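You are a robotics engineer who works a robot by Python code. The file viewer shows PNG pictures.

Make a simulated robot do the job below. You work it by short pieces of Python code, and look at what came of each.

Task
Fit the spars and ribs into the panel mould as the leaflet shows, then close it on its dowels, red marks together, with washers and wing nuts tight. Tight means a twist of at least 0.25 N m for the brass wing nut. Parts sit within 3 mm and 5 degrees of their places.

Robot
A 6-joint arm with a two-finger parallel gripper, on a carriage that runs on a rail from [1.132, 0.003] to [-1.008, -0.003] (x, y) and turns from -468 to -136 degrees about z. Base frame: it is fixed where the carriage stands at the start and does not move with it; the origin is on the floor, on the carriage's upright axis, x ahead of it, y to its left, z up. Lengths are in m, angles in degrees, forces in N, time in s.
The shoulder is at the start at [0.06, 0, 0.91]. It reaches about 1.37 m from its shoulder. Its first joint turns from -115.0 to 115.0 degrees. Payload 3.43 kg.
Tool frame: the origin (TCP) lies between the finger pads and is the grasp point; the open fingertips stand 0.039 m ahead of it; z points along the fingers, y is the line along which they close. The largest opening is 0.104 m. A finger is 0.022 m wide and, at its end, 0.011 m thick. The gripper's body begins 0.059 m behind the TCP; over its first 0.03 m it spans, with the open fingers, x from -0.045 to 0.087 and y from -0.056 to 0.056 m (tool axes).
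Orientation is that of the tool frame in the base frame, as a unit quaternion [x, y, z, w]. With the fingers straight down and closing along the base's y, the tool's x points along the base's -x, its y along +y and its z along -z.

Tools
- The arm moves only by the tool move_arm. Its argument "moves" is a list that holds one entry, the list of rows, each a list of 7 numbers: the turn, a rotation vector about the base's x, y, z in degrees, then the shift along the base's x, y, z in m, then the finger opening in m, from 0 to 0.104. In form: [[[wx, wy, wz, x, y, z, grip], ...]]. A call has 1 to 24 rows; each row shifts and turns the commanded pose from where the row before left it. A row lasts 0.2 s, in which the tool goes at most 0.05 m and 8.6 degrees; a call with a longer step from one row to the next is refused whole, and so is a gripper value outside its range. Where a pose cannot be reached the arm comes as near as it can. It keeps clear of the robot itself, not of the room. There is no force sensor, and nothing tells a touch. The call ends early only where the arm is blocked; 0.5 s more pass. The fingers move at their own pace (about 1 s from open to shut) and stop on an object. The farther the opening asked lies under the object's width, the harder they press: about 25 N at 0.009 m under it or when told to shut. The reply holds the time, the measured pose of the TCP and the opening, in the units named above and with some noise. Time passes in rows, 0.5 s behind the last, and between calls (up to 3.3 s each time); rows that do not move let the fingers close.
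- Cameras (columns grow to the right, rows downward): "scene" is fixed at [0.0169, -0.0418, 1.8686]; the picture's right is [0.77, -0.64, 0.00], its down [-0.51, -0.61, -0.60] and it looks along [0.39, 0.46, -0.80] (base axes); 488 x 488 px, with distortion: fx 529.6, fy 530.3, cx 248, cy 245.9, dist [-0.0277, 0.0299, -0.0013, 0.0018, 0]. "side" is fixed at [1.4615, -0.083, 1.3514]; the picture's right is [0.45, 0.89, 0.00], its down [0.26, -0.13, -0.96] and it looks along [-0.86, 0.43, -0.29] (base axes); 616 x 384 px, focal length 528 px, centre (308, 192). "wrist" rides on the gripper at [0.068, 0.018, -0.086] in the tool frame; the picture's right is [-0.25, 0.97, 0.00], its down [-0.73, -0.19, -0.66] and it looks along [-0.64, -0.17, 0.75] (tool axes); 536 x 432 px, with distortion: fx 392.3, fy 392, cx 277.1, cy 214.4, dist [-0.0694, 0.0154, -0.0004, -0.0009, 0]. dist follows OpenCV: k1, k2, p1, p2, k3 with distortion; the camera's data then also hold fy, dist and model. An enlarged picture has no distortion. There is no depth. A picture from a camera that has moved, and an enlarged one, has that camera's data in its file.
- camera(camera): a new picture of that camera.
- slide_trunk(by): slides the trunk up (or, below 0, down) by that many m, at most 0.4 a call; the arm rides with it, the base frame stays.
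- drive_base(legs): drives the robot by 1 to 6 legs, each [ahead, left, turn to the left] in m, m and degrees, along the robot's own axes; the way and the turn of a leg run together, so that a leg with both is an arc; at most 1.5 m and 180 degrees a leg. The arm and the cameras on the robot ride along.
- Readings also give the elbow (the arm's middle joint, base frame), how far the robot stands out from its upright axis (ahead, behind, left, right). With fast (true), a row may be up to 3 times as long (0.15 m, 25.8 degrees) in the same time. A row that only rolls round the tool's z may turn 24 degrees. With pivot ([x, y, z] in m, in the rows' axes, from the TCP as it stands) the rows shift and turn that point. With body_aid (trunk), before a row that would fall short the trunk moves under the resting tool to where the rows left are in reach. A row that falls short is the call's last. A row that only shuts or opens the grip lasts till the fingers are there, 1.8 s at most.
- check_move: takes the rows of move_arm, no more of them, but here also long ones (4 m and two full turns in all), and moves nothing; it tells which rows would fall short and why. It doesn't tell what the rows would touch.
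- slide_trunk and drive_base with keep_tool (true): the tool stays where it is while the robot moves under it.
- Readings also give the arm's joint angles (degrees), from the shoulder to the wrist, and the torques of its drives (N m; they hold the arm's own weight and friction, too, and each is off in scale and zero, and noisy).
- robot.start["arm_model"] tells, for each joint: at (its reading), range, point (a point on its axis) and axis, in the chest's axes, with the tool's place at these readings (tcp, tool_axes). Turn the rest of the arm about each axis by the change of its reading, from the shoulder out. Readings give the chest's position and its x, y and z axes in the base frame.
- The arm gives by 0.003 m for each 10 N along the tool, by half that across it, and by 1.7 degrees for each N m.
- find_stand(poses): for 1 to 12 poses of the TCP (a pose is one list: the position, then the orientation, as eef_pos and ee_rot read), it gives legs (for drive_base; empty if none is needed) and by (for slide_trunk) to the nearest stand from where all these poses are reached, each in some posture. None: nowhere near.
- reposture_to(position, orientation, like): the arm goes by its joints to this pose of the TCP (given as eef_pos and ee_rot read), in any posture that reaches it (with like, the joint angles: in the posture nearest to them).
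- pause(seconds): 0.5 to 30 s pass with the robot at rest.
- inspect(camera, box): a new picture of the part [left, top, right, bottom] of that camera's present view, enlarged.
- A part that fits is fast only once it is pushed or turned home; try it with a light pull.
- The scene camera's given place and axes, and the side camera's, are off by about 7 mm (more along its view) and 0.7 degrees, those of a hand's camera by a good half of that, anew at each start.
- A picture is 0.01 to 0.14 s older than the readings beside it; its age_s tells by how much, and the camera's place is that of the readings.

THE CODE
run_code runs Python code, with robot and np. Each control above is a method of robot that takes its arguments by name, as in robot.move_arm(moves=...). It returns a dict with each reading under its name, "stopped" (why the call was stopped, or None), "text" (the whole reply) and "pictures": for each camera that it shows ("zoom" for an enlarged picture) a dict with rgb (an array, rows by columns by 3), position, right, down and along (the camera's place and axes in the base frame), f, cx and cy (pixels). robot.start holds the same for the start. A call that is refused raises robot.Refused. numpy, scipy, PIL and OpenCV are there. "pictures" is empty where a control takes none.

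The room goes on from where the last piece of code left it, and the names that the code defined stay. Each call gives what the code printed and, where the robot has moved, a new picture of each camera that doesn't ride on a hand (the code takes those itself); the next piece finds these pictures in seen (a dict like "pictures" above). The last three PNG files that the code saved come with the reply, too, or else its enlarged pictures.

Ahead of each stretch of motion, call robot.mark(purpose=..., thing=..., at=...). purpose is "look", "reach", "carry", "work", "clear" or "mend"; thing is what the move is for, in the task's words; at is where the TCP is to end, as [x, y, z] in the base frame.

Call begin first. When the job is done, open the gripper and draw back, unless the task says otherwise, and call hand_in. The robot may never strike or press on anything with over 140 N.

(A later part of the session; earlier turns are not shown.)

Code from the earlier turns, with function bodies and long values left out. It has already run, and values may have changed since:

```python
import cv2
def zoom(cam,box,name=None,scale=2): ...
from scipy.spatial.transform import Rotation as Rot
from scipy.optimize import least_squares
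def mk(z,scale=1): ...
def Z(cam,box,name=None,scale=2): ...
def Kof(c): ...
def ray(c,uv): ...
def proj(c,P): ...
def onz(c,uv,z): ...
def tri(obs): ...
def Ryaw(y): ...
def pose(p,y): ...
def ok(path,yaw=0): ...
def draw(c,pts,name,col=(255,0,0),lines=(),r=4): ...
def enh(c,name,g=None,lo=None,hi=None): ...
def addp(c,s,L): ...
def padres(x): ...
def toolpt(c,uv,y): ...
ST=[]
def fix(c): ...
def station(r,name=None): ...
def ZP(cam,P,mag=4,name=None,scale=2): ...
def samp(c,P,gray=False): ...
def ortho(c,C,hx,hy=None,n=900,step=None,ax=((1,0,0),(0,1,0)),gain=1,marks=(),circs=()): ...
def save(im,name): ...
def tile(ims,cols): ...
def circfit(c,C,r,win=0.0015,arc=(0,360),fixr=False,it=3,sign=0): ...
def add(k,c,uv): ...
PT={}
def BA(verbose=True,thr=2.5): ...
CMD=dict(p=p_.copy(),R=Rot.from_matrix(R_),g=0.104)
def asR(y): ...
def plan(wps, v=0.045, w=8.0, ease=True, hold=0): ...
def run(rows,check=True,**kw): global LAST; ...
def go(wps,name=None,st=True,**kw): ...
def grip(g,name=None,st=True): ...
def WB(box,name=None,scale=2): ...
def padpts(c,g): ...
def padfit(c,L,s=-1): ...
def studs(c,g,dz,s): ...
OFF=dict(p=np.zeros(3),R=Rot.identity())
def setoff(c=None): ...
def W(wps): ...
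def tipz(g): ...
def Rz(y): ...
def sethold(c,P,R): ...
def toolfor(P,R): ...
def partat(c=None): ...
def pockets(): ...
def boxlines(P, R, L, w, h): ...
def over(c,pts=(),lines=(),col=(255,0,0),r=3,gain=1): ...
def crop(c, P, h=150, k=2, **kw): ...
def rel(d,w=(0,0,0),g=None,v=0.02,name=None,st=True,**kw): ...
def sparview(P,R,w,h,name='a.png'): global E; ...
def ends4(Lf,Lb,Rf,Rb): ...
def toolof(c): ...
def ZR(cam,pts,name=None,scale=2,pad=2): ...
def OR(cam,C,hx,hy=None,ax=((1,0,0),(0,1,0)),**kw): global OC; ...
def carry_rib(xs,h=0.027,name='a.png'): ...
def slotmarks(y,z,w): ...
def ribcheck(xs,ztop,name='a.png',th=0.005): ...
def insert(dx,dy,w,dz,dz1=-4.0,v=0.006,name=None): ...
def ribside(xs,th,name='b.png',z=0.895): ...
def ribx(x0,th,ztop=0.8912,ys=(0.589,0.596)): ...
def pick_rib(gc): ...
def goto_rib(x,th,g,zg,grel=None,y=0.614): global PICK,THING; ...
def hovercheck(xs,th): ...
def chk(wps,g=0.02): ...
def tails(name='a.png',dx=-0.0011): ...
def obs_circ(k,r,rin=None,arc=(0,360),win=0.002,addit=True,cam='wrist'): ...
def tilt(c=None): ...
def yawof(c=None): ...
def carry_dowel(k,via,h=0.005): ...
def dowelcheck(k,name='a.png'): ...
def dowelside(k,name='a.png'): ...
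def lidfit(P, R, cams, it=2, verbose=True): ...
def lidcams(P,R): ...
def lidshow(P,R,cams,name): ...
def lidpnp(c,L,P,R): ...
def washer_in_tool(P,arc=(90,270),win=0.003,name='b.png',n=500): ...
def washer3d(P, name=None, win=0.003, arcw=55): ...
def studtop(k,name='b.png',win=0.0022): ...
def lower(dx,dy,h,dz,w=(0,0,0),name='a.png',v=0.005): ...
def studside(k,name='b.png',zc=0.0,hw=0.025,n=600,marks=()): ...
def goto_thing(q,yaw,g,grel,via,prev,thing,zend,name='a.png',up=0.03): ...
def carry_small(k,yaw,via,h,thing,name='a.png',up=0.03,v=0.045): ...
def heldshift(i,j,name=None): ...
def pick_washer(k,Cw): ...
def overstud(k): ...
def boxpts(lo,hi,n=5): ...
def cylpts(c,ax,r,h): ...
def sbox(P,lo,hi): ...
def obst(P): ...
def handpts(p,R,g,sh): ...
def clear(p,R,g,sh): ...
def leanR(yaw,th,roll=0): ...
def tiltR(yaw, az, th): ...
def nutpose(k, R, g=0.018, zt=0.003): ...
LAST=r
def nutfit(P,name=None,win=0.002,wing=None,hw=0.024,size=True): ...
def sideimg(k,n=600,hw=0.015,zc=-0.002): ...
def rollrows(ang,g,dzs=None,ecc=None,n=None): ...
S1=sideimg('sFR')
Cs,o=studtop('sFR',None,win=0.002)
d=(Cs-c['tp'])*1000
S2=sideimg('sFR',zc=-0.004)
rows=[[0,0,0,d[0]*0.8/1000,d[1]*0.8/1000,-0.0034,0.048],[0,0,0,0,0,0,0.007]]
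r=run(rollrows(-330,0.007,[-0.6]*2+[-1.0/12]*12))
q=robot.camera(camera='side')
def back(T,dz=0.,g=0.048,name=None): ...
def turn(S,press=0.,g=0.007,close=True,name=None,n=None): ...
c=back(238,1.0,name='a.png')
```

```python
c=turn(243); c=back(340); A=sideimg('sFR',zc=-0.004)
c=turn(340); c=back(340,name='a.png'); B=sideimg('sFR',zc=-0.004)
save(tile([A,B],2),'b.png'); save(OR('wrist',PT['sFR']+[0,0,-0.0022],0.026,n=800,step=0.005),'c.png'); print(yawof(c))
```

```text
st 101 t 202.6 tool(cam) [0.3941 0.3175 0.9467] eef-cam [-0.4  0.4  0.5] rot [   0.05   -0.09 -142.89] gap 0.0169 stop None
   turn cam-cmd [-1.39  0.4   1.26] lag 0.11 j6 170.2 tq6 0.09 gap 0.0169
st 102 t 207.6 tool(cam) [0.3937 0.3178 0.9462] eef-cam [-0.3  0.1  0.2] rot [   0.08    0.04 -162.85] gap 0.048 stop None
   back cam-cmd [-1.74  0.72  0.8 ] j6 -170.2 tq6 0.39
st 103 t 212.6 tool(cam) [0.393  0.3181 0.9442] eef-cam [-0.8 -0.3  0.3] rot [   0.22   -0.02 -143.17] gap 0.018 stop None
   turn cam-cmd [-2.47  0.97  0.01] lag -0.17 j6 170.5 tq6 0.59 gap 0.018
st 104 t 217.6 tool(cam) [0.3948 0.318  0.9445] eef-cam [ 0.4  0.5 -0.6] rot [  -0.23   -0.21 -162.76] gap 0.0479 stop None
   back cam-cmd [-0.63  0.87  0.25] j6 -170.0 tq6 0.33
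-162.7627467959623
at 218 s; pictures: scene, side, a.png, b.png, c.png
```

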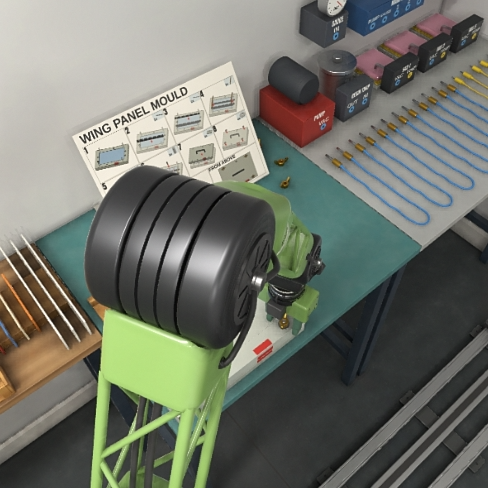

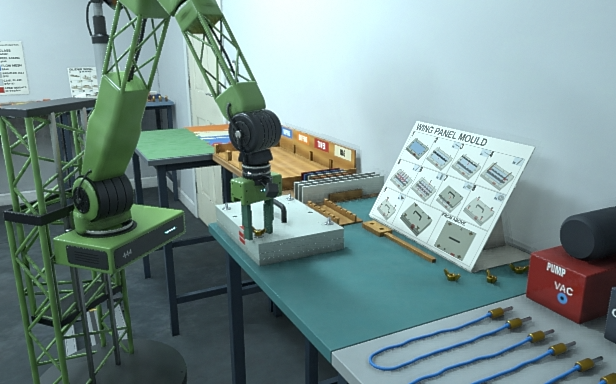

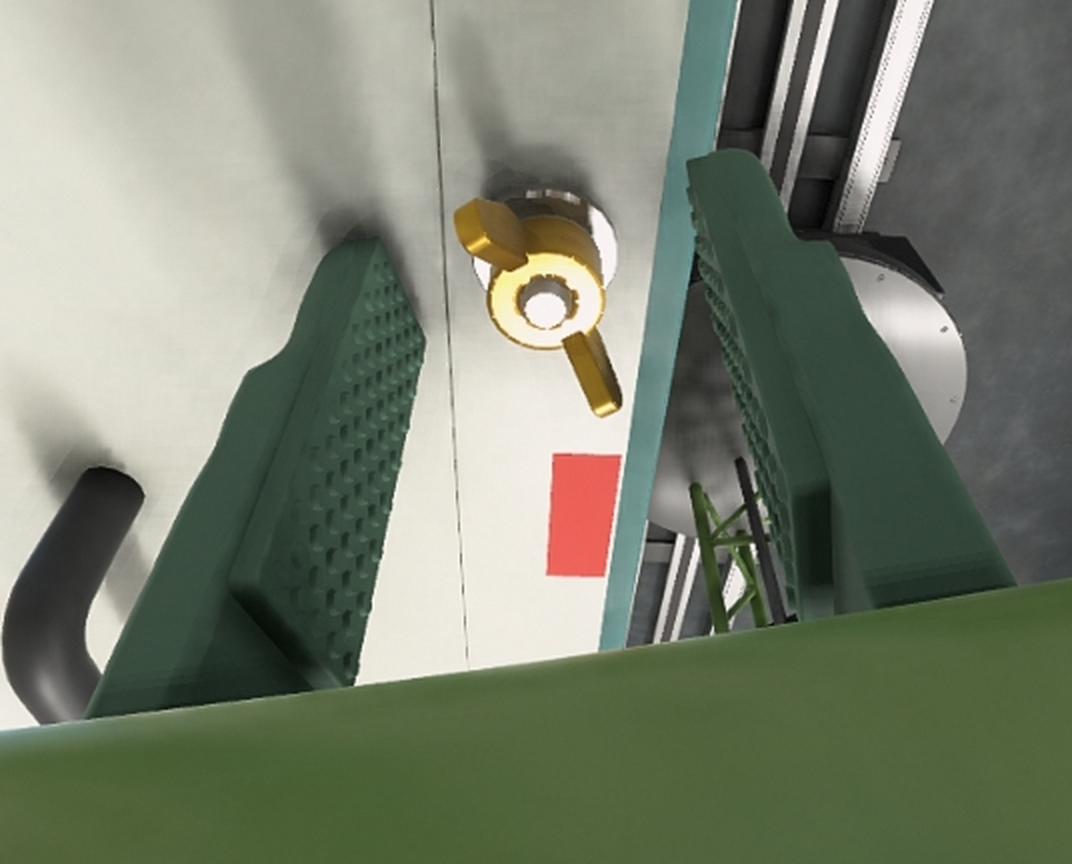

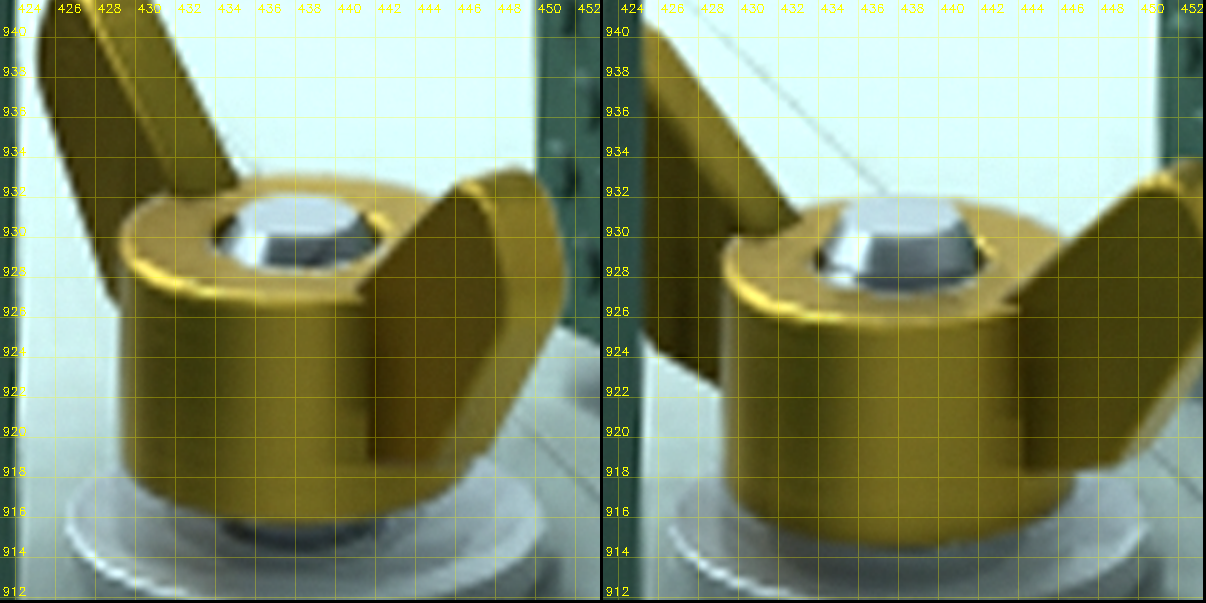

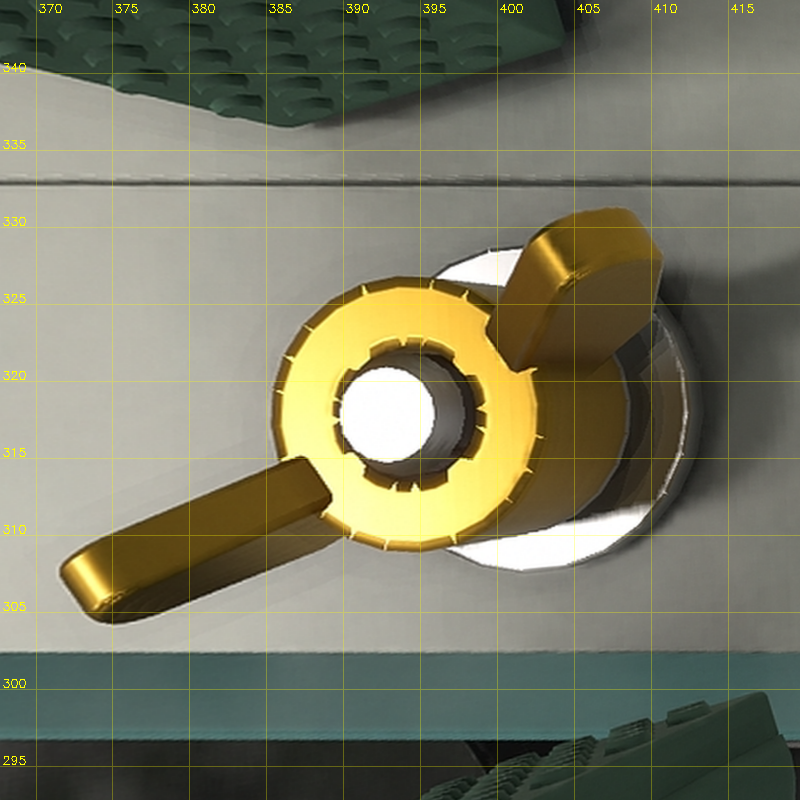

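```python
c=turn(340,press=-0.6); c=back(340,0.6,name='a.png'); A=B; B=sideimg('sFR',zc=-0.004)
save(tile([A,B],2),'b.png'); save(OR('wrist',PT['sFR']+[0,0,-0.0034],0.026,n=800,step=0.005),'c.png'); print(yawof(c))
```

```text
st 105 t 223.0 tool(cam) [0.3947 0.3184 0.9431] eef-cam [ 0.4 -0.7  0.4] rot [  -0.02    0.25 -143.11] gap 0.0162 stop None
   turn cam-cmd [-0.74  1.29 -0.6 ] lag -0.11 j6 169.9 tq6 0.33 gap 0.0162
st 106 t 228.7 tool(cam) [0.3947 0.3184 0.9442] eef-cam [ 0.3 -0.4 -0.2] rot [  -0.32   -0.21 -163.06] gap 0.0478 stop None
   back cam-cmd [-0.74  1.29 -0.08] j6 -169.6 tq6 0.23
-163.0564547201404
at 229 s; pictures: scene, side, a.png, b.png, c.png
```

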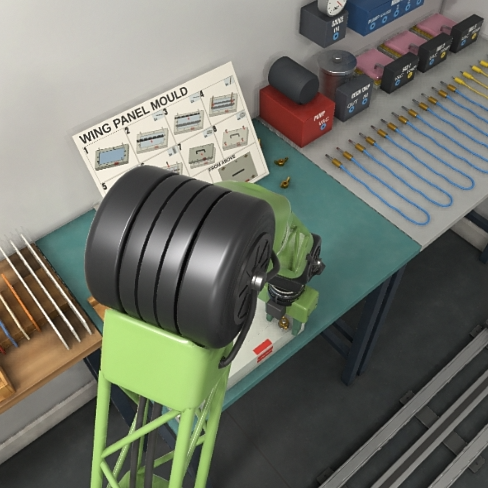

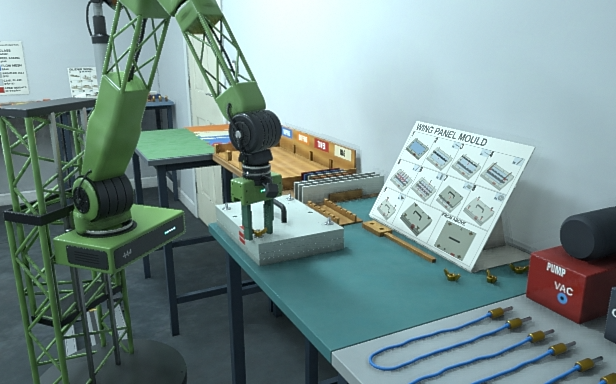

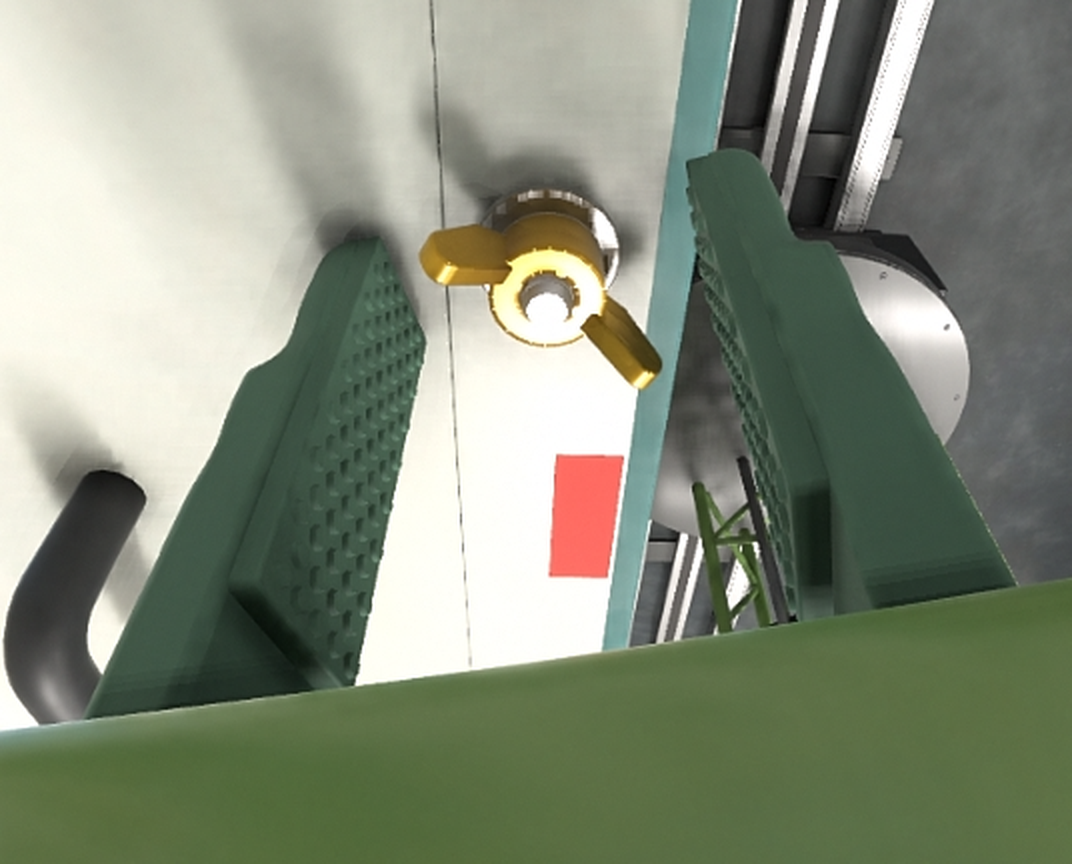

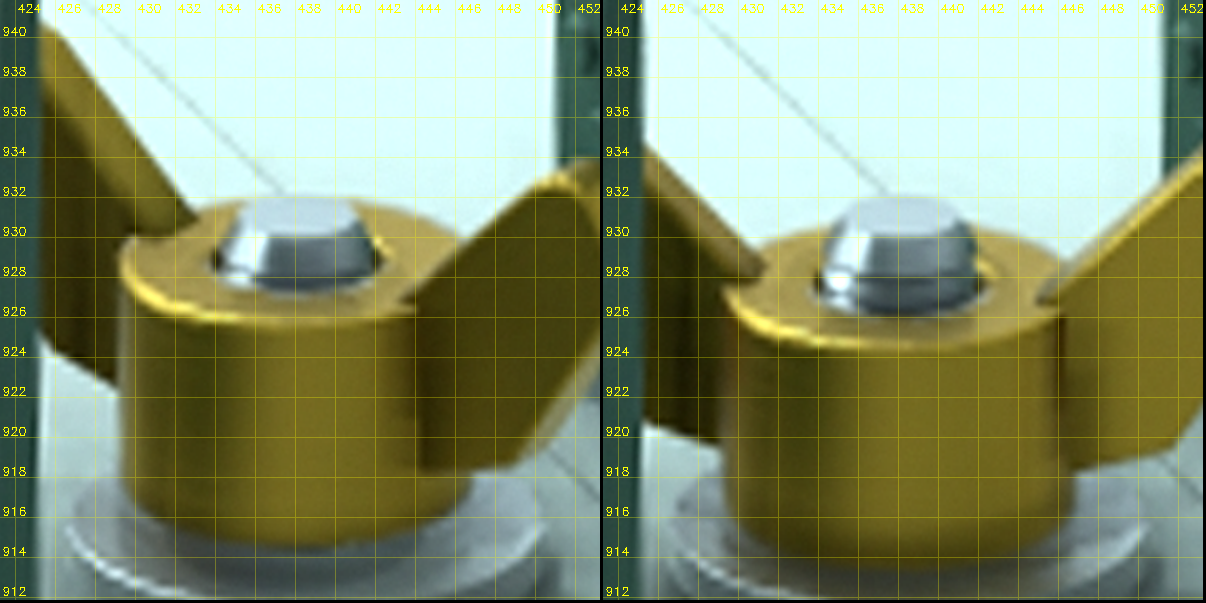

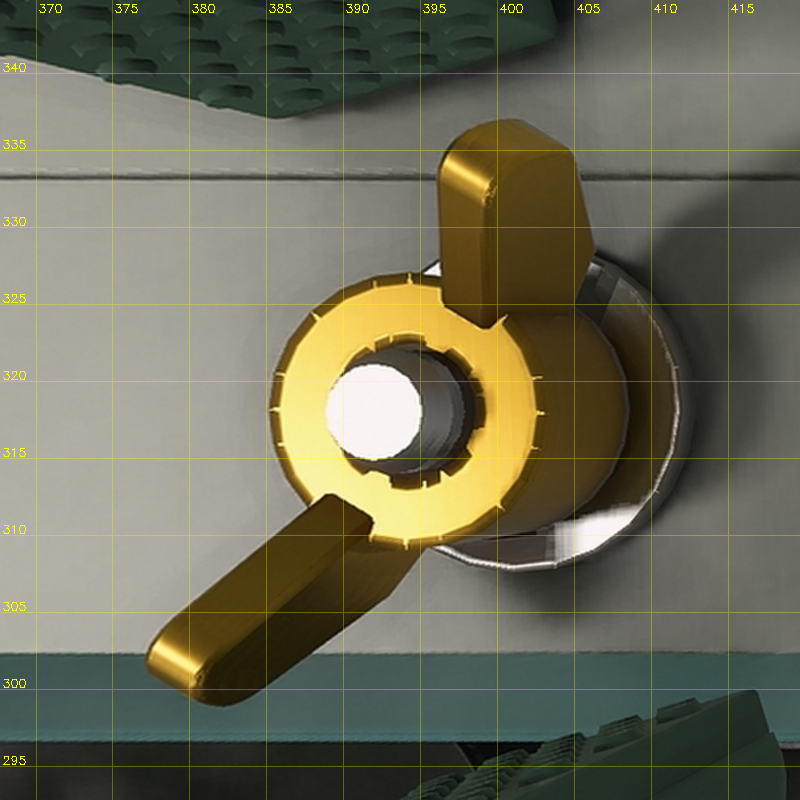

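```python
def hubview(k,z=-0.004,hw=0.024,n=600):
    c=fix(ST[-1]['full']); return OR('wrist',PT[k]+[0,0,z],hw,n=n,step=0.005)
c=turn(165,press=0.2,name='a.png'); print(yawof(c)); V=[hubview('sFR')]; WV=[Z('wrist',[190,80,360,220])['im'][::2,::2]]
save(tile([V[-1],sideimg('sFR',zc=-0.004)],2),'b.png')
```

```text
st 107 t 231.6 tool(cam) [0.395  0.3172 0.9425] eef-cam [-0.1  0.4  0.6] rot [-0.12  0.23 32.04] gap 0.0169 stop None
   turn cam-cmd [-0.49  0.05 -0.98] lag 0.04 j6 -5.0 tq6 0.18 gap 0.0169
32.042395221772566
at 232 s; pictures: scene, side, a.png, b.png
```

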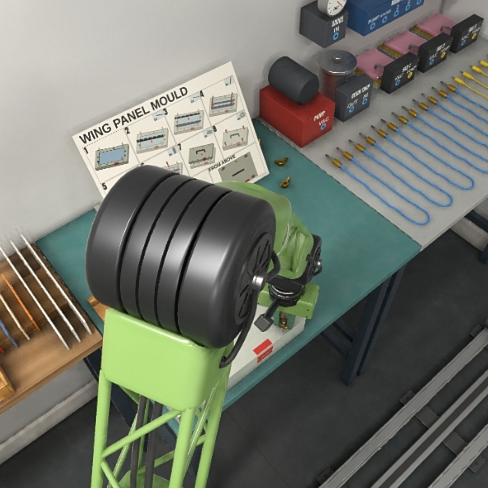

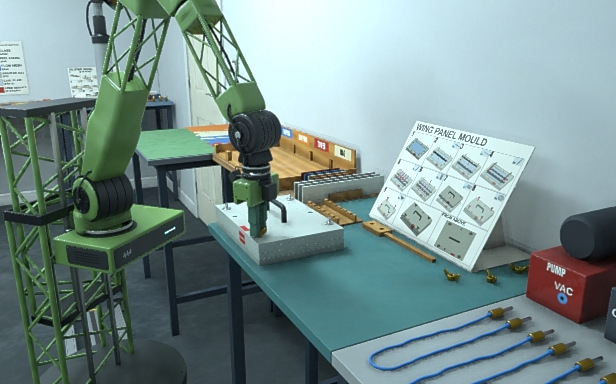

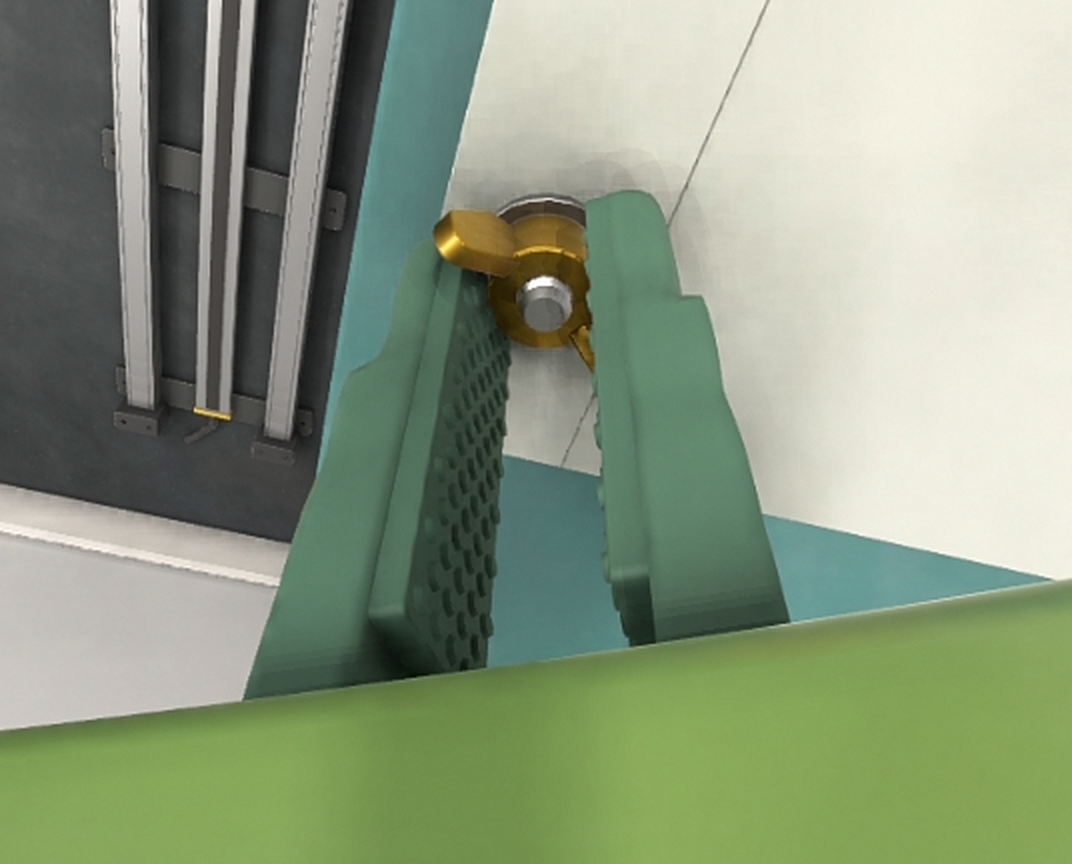

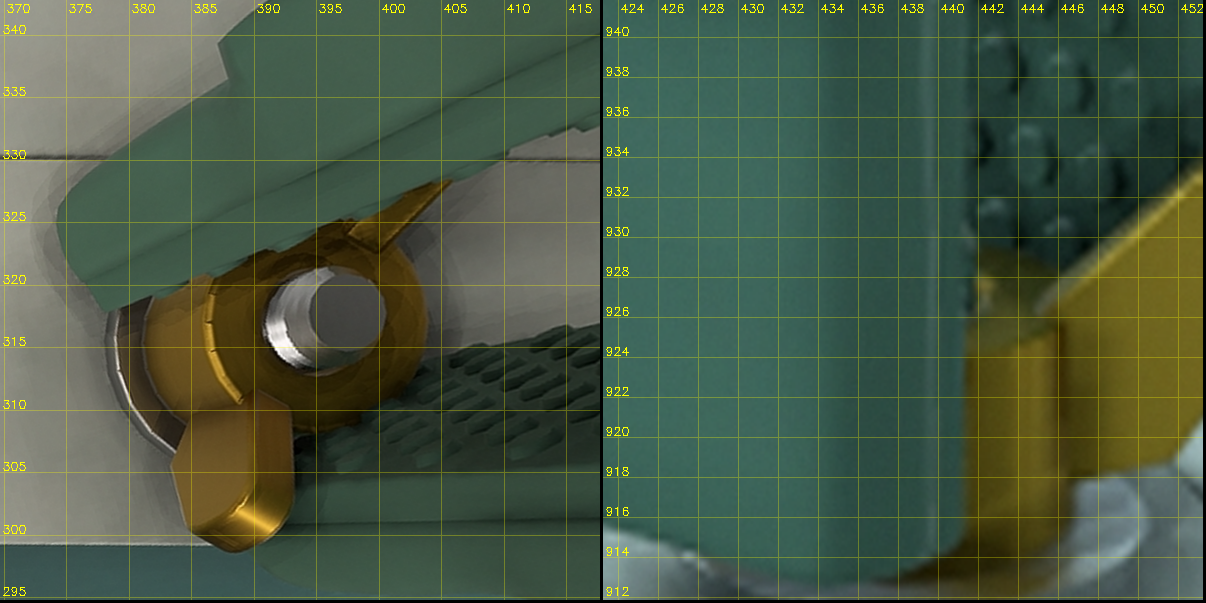

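```python
LOG=[]
def step(a,g=0.007):
    r=run(rollrows(-a,g,0.,n=max(1,int(np.ceil(abs(a)/8))))); c=station(r)
    Re=Rot.from_quat(r['ee_rot']); l1=(Rot.from_matrix(c['tR'])*CMD['R'].inv()).as_rotvec(degrees=True)[2]; l2=(Re*CMD['R'].inv()).as_rotvec(degrees=True)[2]
    print('   step',a,'lag %.2f %.2f'%(l1,l2),'j6',r['joint angles'][-1],'tq6',r['joint torques'][-1],'gap',r['finger_gap'])
    WV.append(Z('wrist',[190,80,360,220])['im'][::2,::2]); LOG.append((a,l1,l2,r['joint torques'][-1],r['finger_gap'])); return (l1+l2)/2,r['joint torques'][-1],r['finger_gap']
for i in range(2):
    l,t,g=step(15)
    if l>0.5 or g>0.0188: break
save(tile(WV,3),'b.png')
```

```text
st 108 t 232.4 tool(cam) [0.3944 0.3171 0.9426] eef-cam [0.5 0.5 0.4] rot [-0.08  0.21 17.27] gap 0.0169 stop None
   step 15 lag 0.27 0.25 j6 9.6 tq6 0.35 gap 0.0169
st 109 t 233.1 tool(cam) [0.3944 0.3174 0.9427] eef-cam [0.5 0.1 0.3] rot [0.03 0.32 2.38] gap 0.0169 stop None
   step 15 lag 0.38 0.29 j6 24.4 tq6 0.17 gap 0.0169
at 233 s; pictures: scene, side, b.png
```

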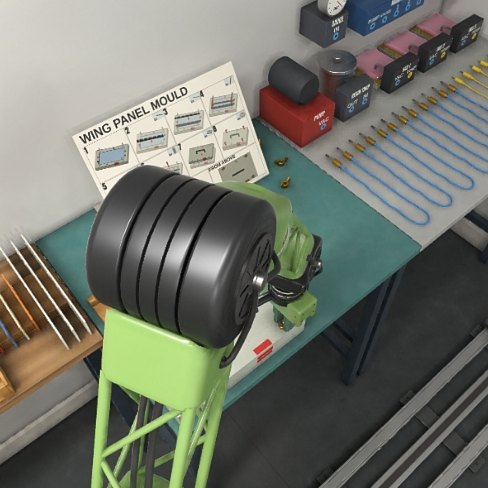

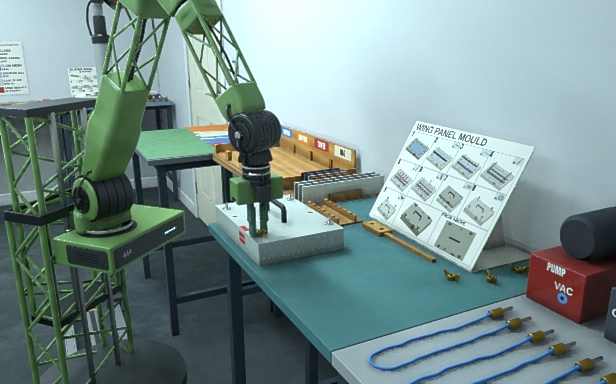

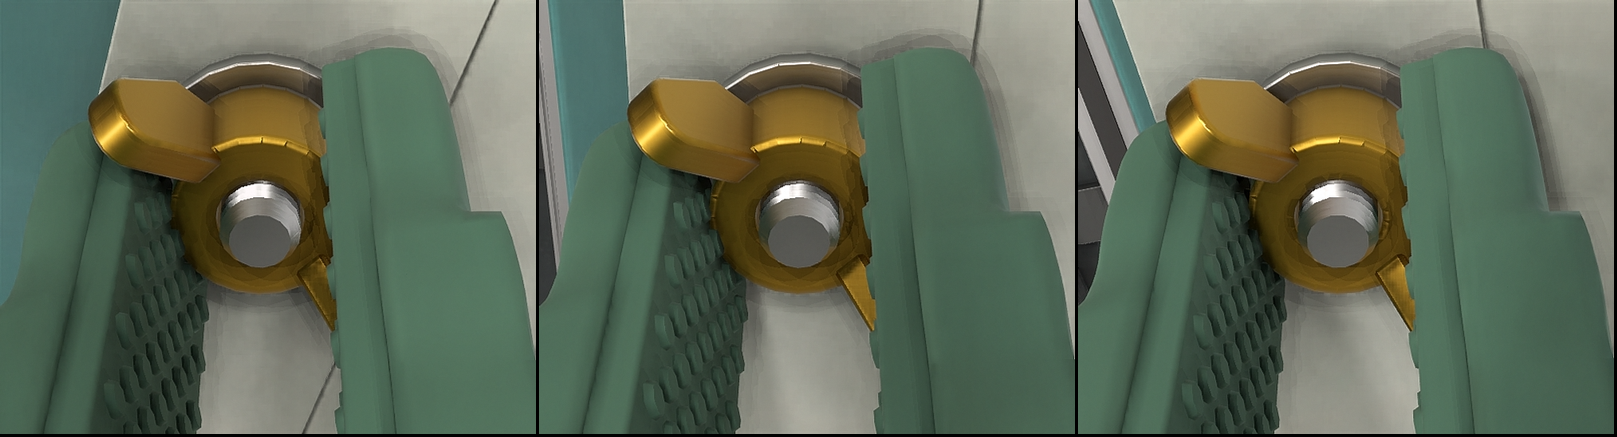

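```python
for i in range(3):
    l,t,g=step(15)
    if l>0.7 or g>0.0180: break
save(tile(WV,3),'b.png')
```

```text
st 110 t 233.8 tool(cam) [0.3946 0.3178 0.9431] eef-cam [ 0.4 -0.2  0. ] rot [ -0.13   0.08 -11.92] gap 0.0175 stop None
   step 15 lag 1.08 1.07 j6 39.1 tq6 0.87 gap 0.0175
at 234 s; pictures: scene, side, b.png
```

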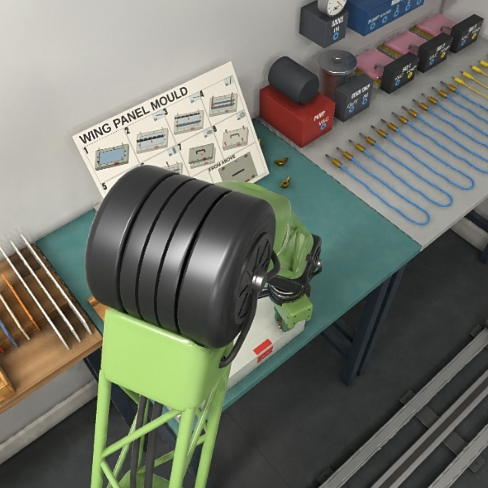

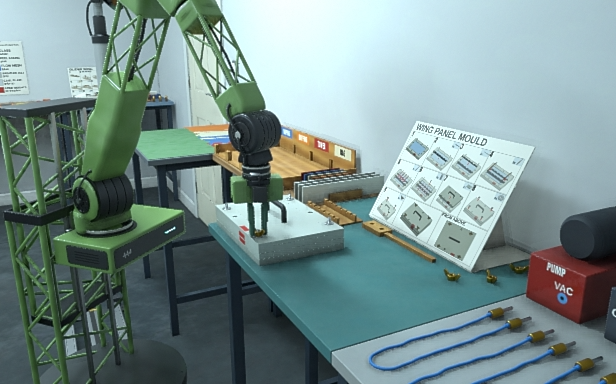

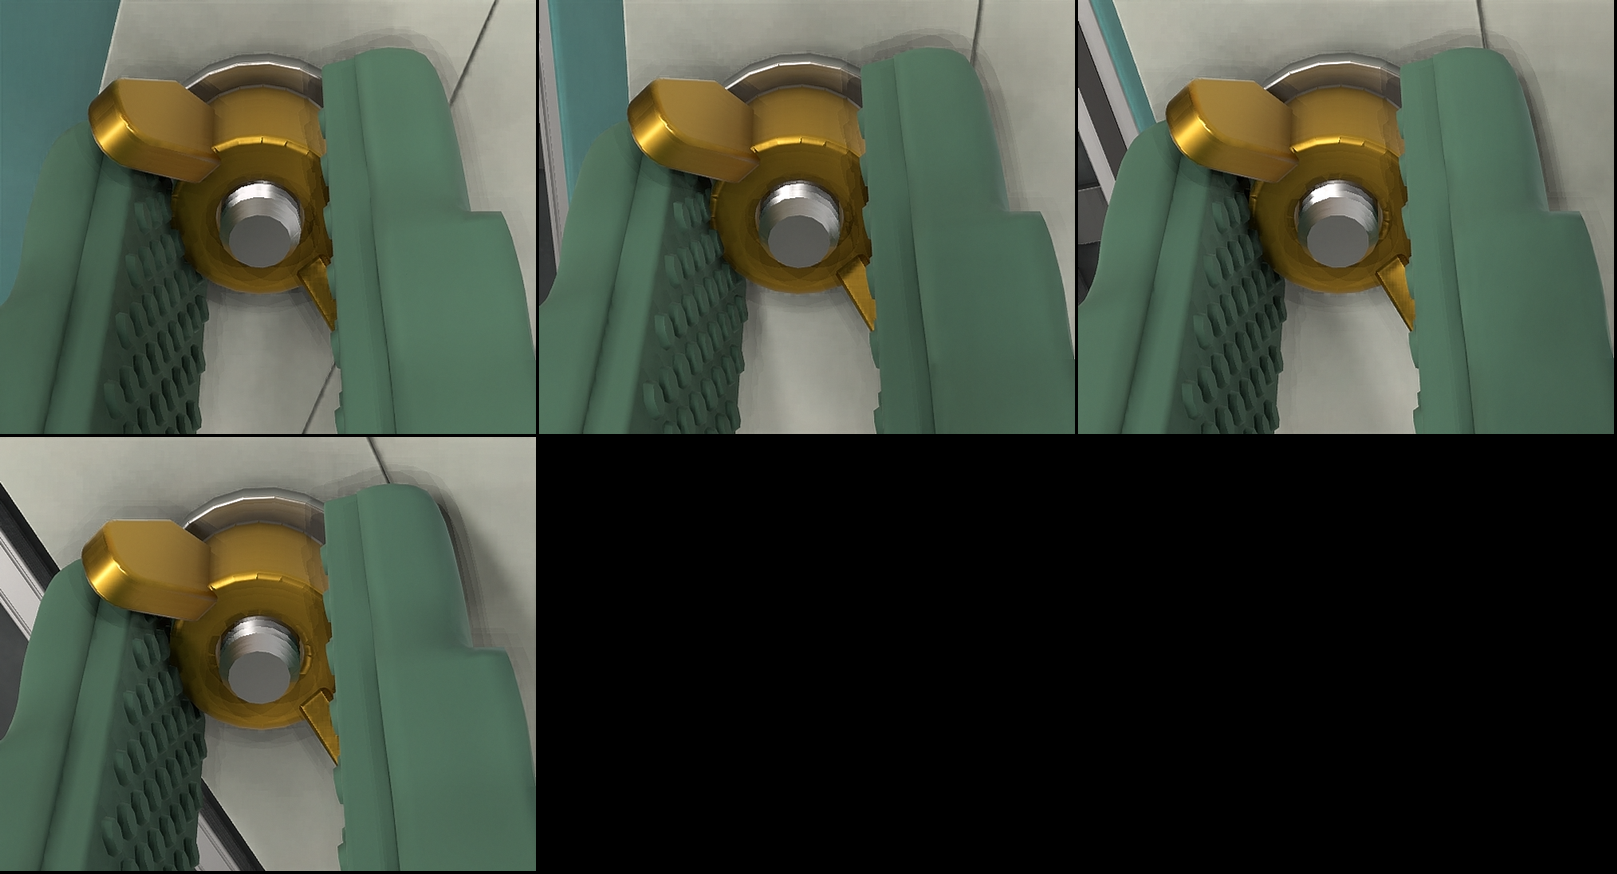

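```python
def lineang(c,y0,xs,hw=0.003):
    # angle of the thin dark line on the lid near y0
    t=np.linspace(-hw,hw,121); P=np.stack(np.broadcast_arrays(xs[:,None],y0+t[None,:],0.9143),-1)
    I=cv2.GaussianBlur(samp(c,P).mean(2).astype(np.float32),(0,0),sigmaX=1.5,sigmaY=0.5); I=I-cv2.GaussianBlur(I,(0,0),sigmaX=12,sigmaY=0.1)
    j=I[:,5:-5].argmin(1)+5; y=t[j]
    s=least_squares(lambda p:(p[0]+p[1]*(xs-xs.mean())-y)*1000,[np.median(y),0],loss='cauchy',f_scale=0.08,x_scale=0.001)
    return np.degrees(np.arctan(s.x[1])),s.x[0]+y0,np.median(np.abs(s.fun))
def springback(ca,cb,name='b.png'):
    # rigid turn of the hand between two wrist pictures, from the view beyond the fingers
    ga,gb=[cv2.GaussianBlur(cv2.cvtColor(x['im'],cv2.COLOR_RGB2GRAY),(0,0),1.2) for x in(ca,cb)]
    m=np.zeros_like(ga); m[:560,:220]=255; m[:520,860:]=255; m[:120]=255
    return ga,gb,m
ca=fix(ST[-1]['full'])
robot.mark(purpose='clear',thing='wing nut',at=[0.395,0.318,0.985])
cb=grip(0.030,'a.png'); print(LAST['joint angles'],LAST['joint torques'])
cb2=dict(ca); cb2['im']=cb['im']
for k in list(cb2):
    if k not in('im',) and isinstance(cb2[k],np.ndarray) and cb2[k].ndim==3: print(k)
save(tile([ortho(ca,[0.37,0.34,0.9143],0.08,n=700,step=0.01),ortho(cb2,[0.37,0.34,0.9143],0.08,n=700,step=0.01)],2),'b.png')
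```

```text
st 111 t 234.3 tool(cam) [0.3952 0.3176 0.943 ] eef-cam [-0.3  0.4  0.6] rot [ -0.19   0.1  -12.87] gap 0.0296 stop None
   cam-cmd mm [-0.23  0.45 -0.45] deg [-0.17  0.12  0.13] tq [4.42, -36.95, -0.71, -8.87, -0.33, -0.03, 0.44]
[14.9, 24.3, 0.0, 123.1, -0.1, 32.8, 40.0] [4.42, -36.95, -0.71, -8.87, -0.33, -0.03, 0.44]
at 234 s; pictures: scene, side, a.png, b.png
```

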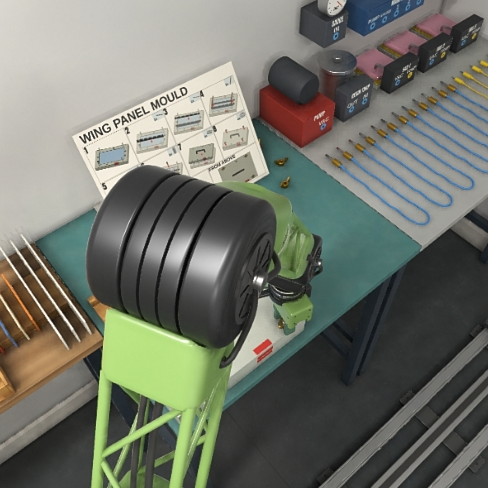

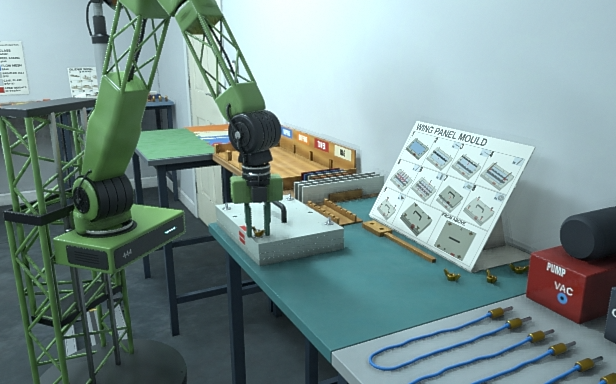

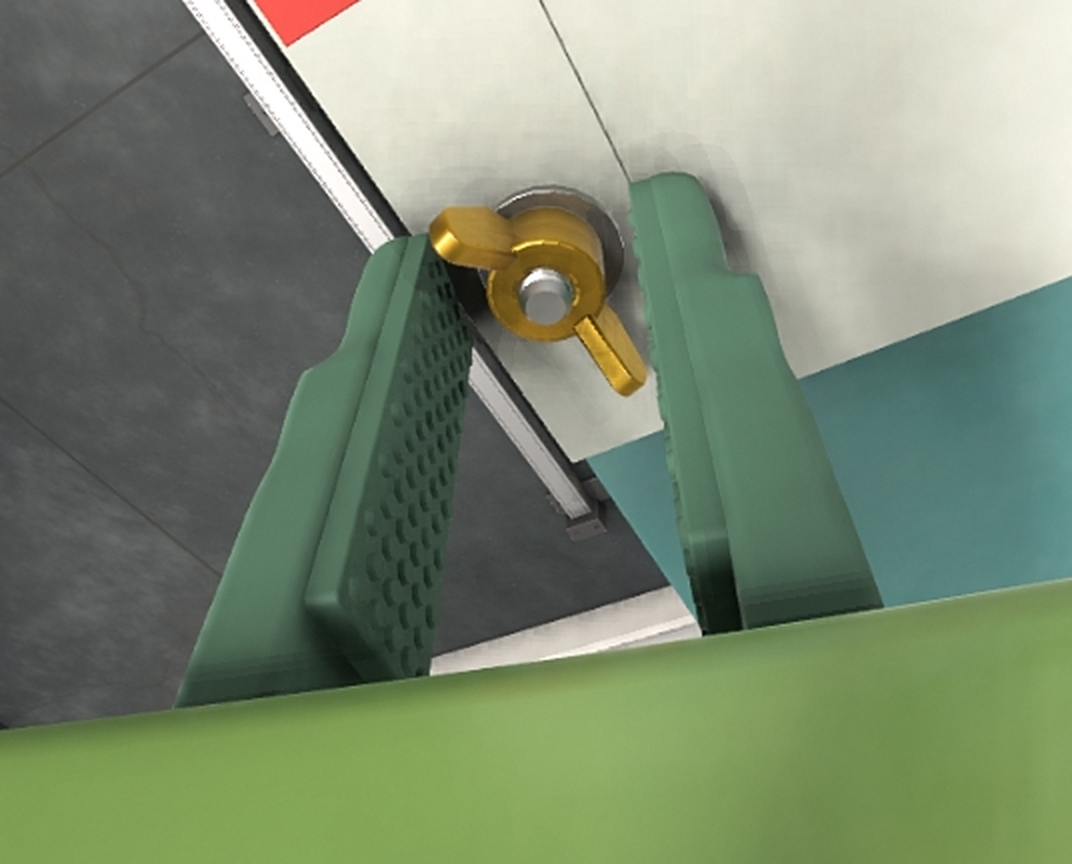

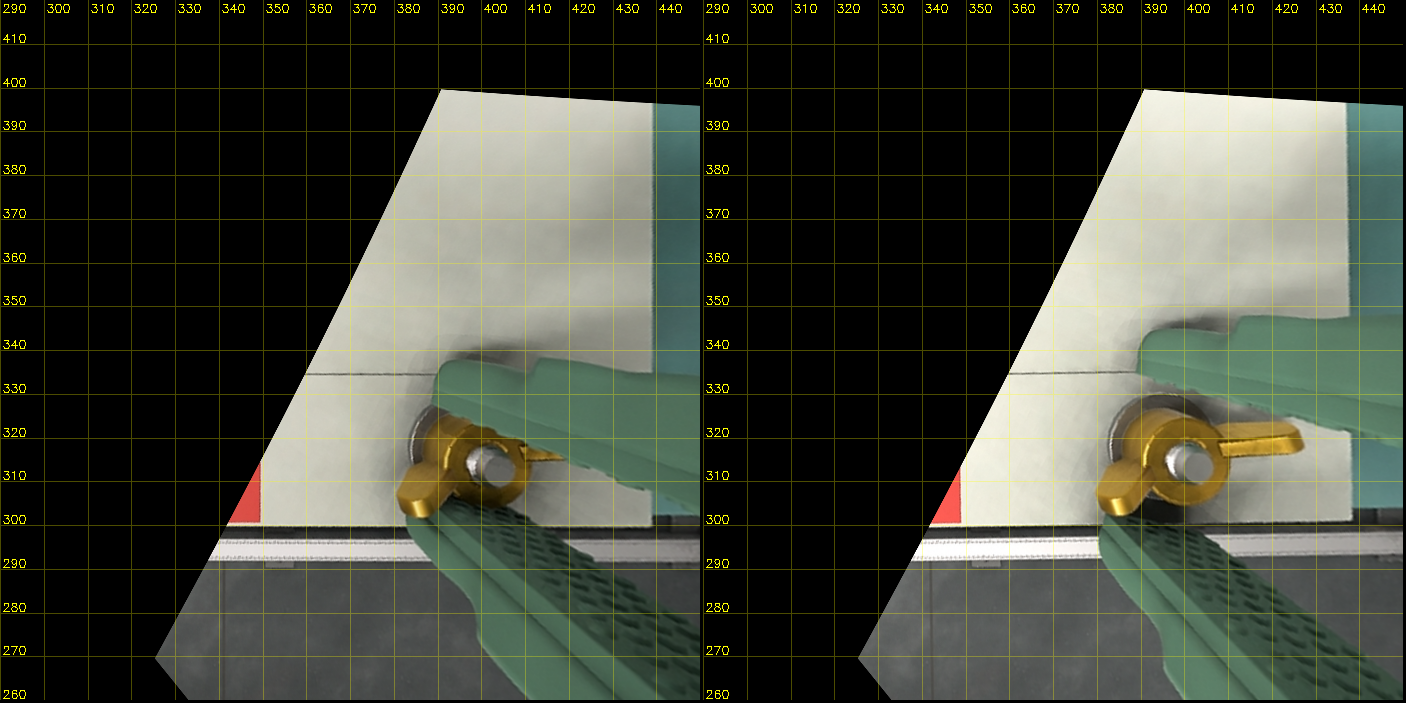

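```python
def cyaw():
    x=CMD['R'].apply([-1,0,0]); return np.degrees(np.arctan2(x[1],x[0]))
SH=np.array([-0.1511,0.0391])
def bear(p): return np.degrees(np.arctan2(p[1]-SH[1],p[0]-SH[0]))
def ufyaw():
    # commanded yaw, unwrapped by the wrist joint
    y=cyaw(); y2=bear(CMD['p'])-LAST['joint angles'][-1]; return y+360*round((y2-y)/360)
def travel(q,yaw,via,up,g=None,drop=0.025,w=16,v=0.042,name='a.png',vend=0.016):
    p0=CMD['p']+OFF['p']; y0=ufyaw(); q=np.array(q,float)
    wp=[((p0[0],p0[1],p0[2]+up),Ryaw(y0),None,0.02)]
    fs=[0]+[f for f,z in via]+[1]; zs=[p0[2]+up]+[z for f,z in via]+[q[2]+drop]
    for f in sorted(set(list(np.linspace(0,1,5)[1:].round(6))+fs[1:])):
        s=p0+(q-p0)*f; wp.append(((s[0],s[1],np.interp(f,fs,zs)),Ryaw(y0+(yaw-y0)*f),g))
    if drop: wp.append((q,Ryaw(yaw),None,vend))
    try: return go(W(wp),name,v=v,w=w)
    except robot.Refused as e:
        print('refused:',e); return go(W(wp),name,v=v,w=8.2)
print(ufyaw(),OFF)
robot.mark(purpose='reach',thing='wing nut',at=[0.6881,0.6372,0.887])
c=travel([0.6883,0.6372,0.912],200,[(0.1,0.99),(0.85,0.965)],0.035)
Cn=nutfit(PT['n2']+[0.0003,0.0005,0],'b.png',size=False)
save(OR('wrist',PT['n2'],0.026,n=700,step=0.005),'c.png')
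```

```text
-13.00000000000007 {'p': array([0.    , 0.0005, 0.002 ]), 'R': Rotation.from_matrix(array([[1., 0., 0.],
                            [0., 1., 0.],
                            [0., 0., 1.]]))}
refused: row 3 steps farther than a row can; nothing moved
st 112 t 241.3 tool(cam) [0.6867 0.6357 0.9108] eef-cam [ 1.1 -0.7 -0. ] rot [  -0.2     0.42 -160.05] gap 0.0296 stop None
   cam-cmd mm [-1.57 -1.04  0.8 ] deg [ 0.27  0.19 -0.05] tq [3.82, -66.57, -2.25, -11.06, 0.06, -0.02, 0.6]
nut r 4.395 8.983 e 0.002 C [0.6871 0.6367 0.8713] C3 [0.6871 0.6367 0.8713] rel tcp [  0.37   1.06 -39.52] in tool [ 0.77 -0.65 39.52]
at 241 s; pictures: scene, side, a.png, b.png, c.png
```

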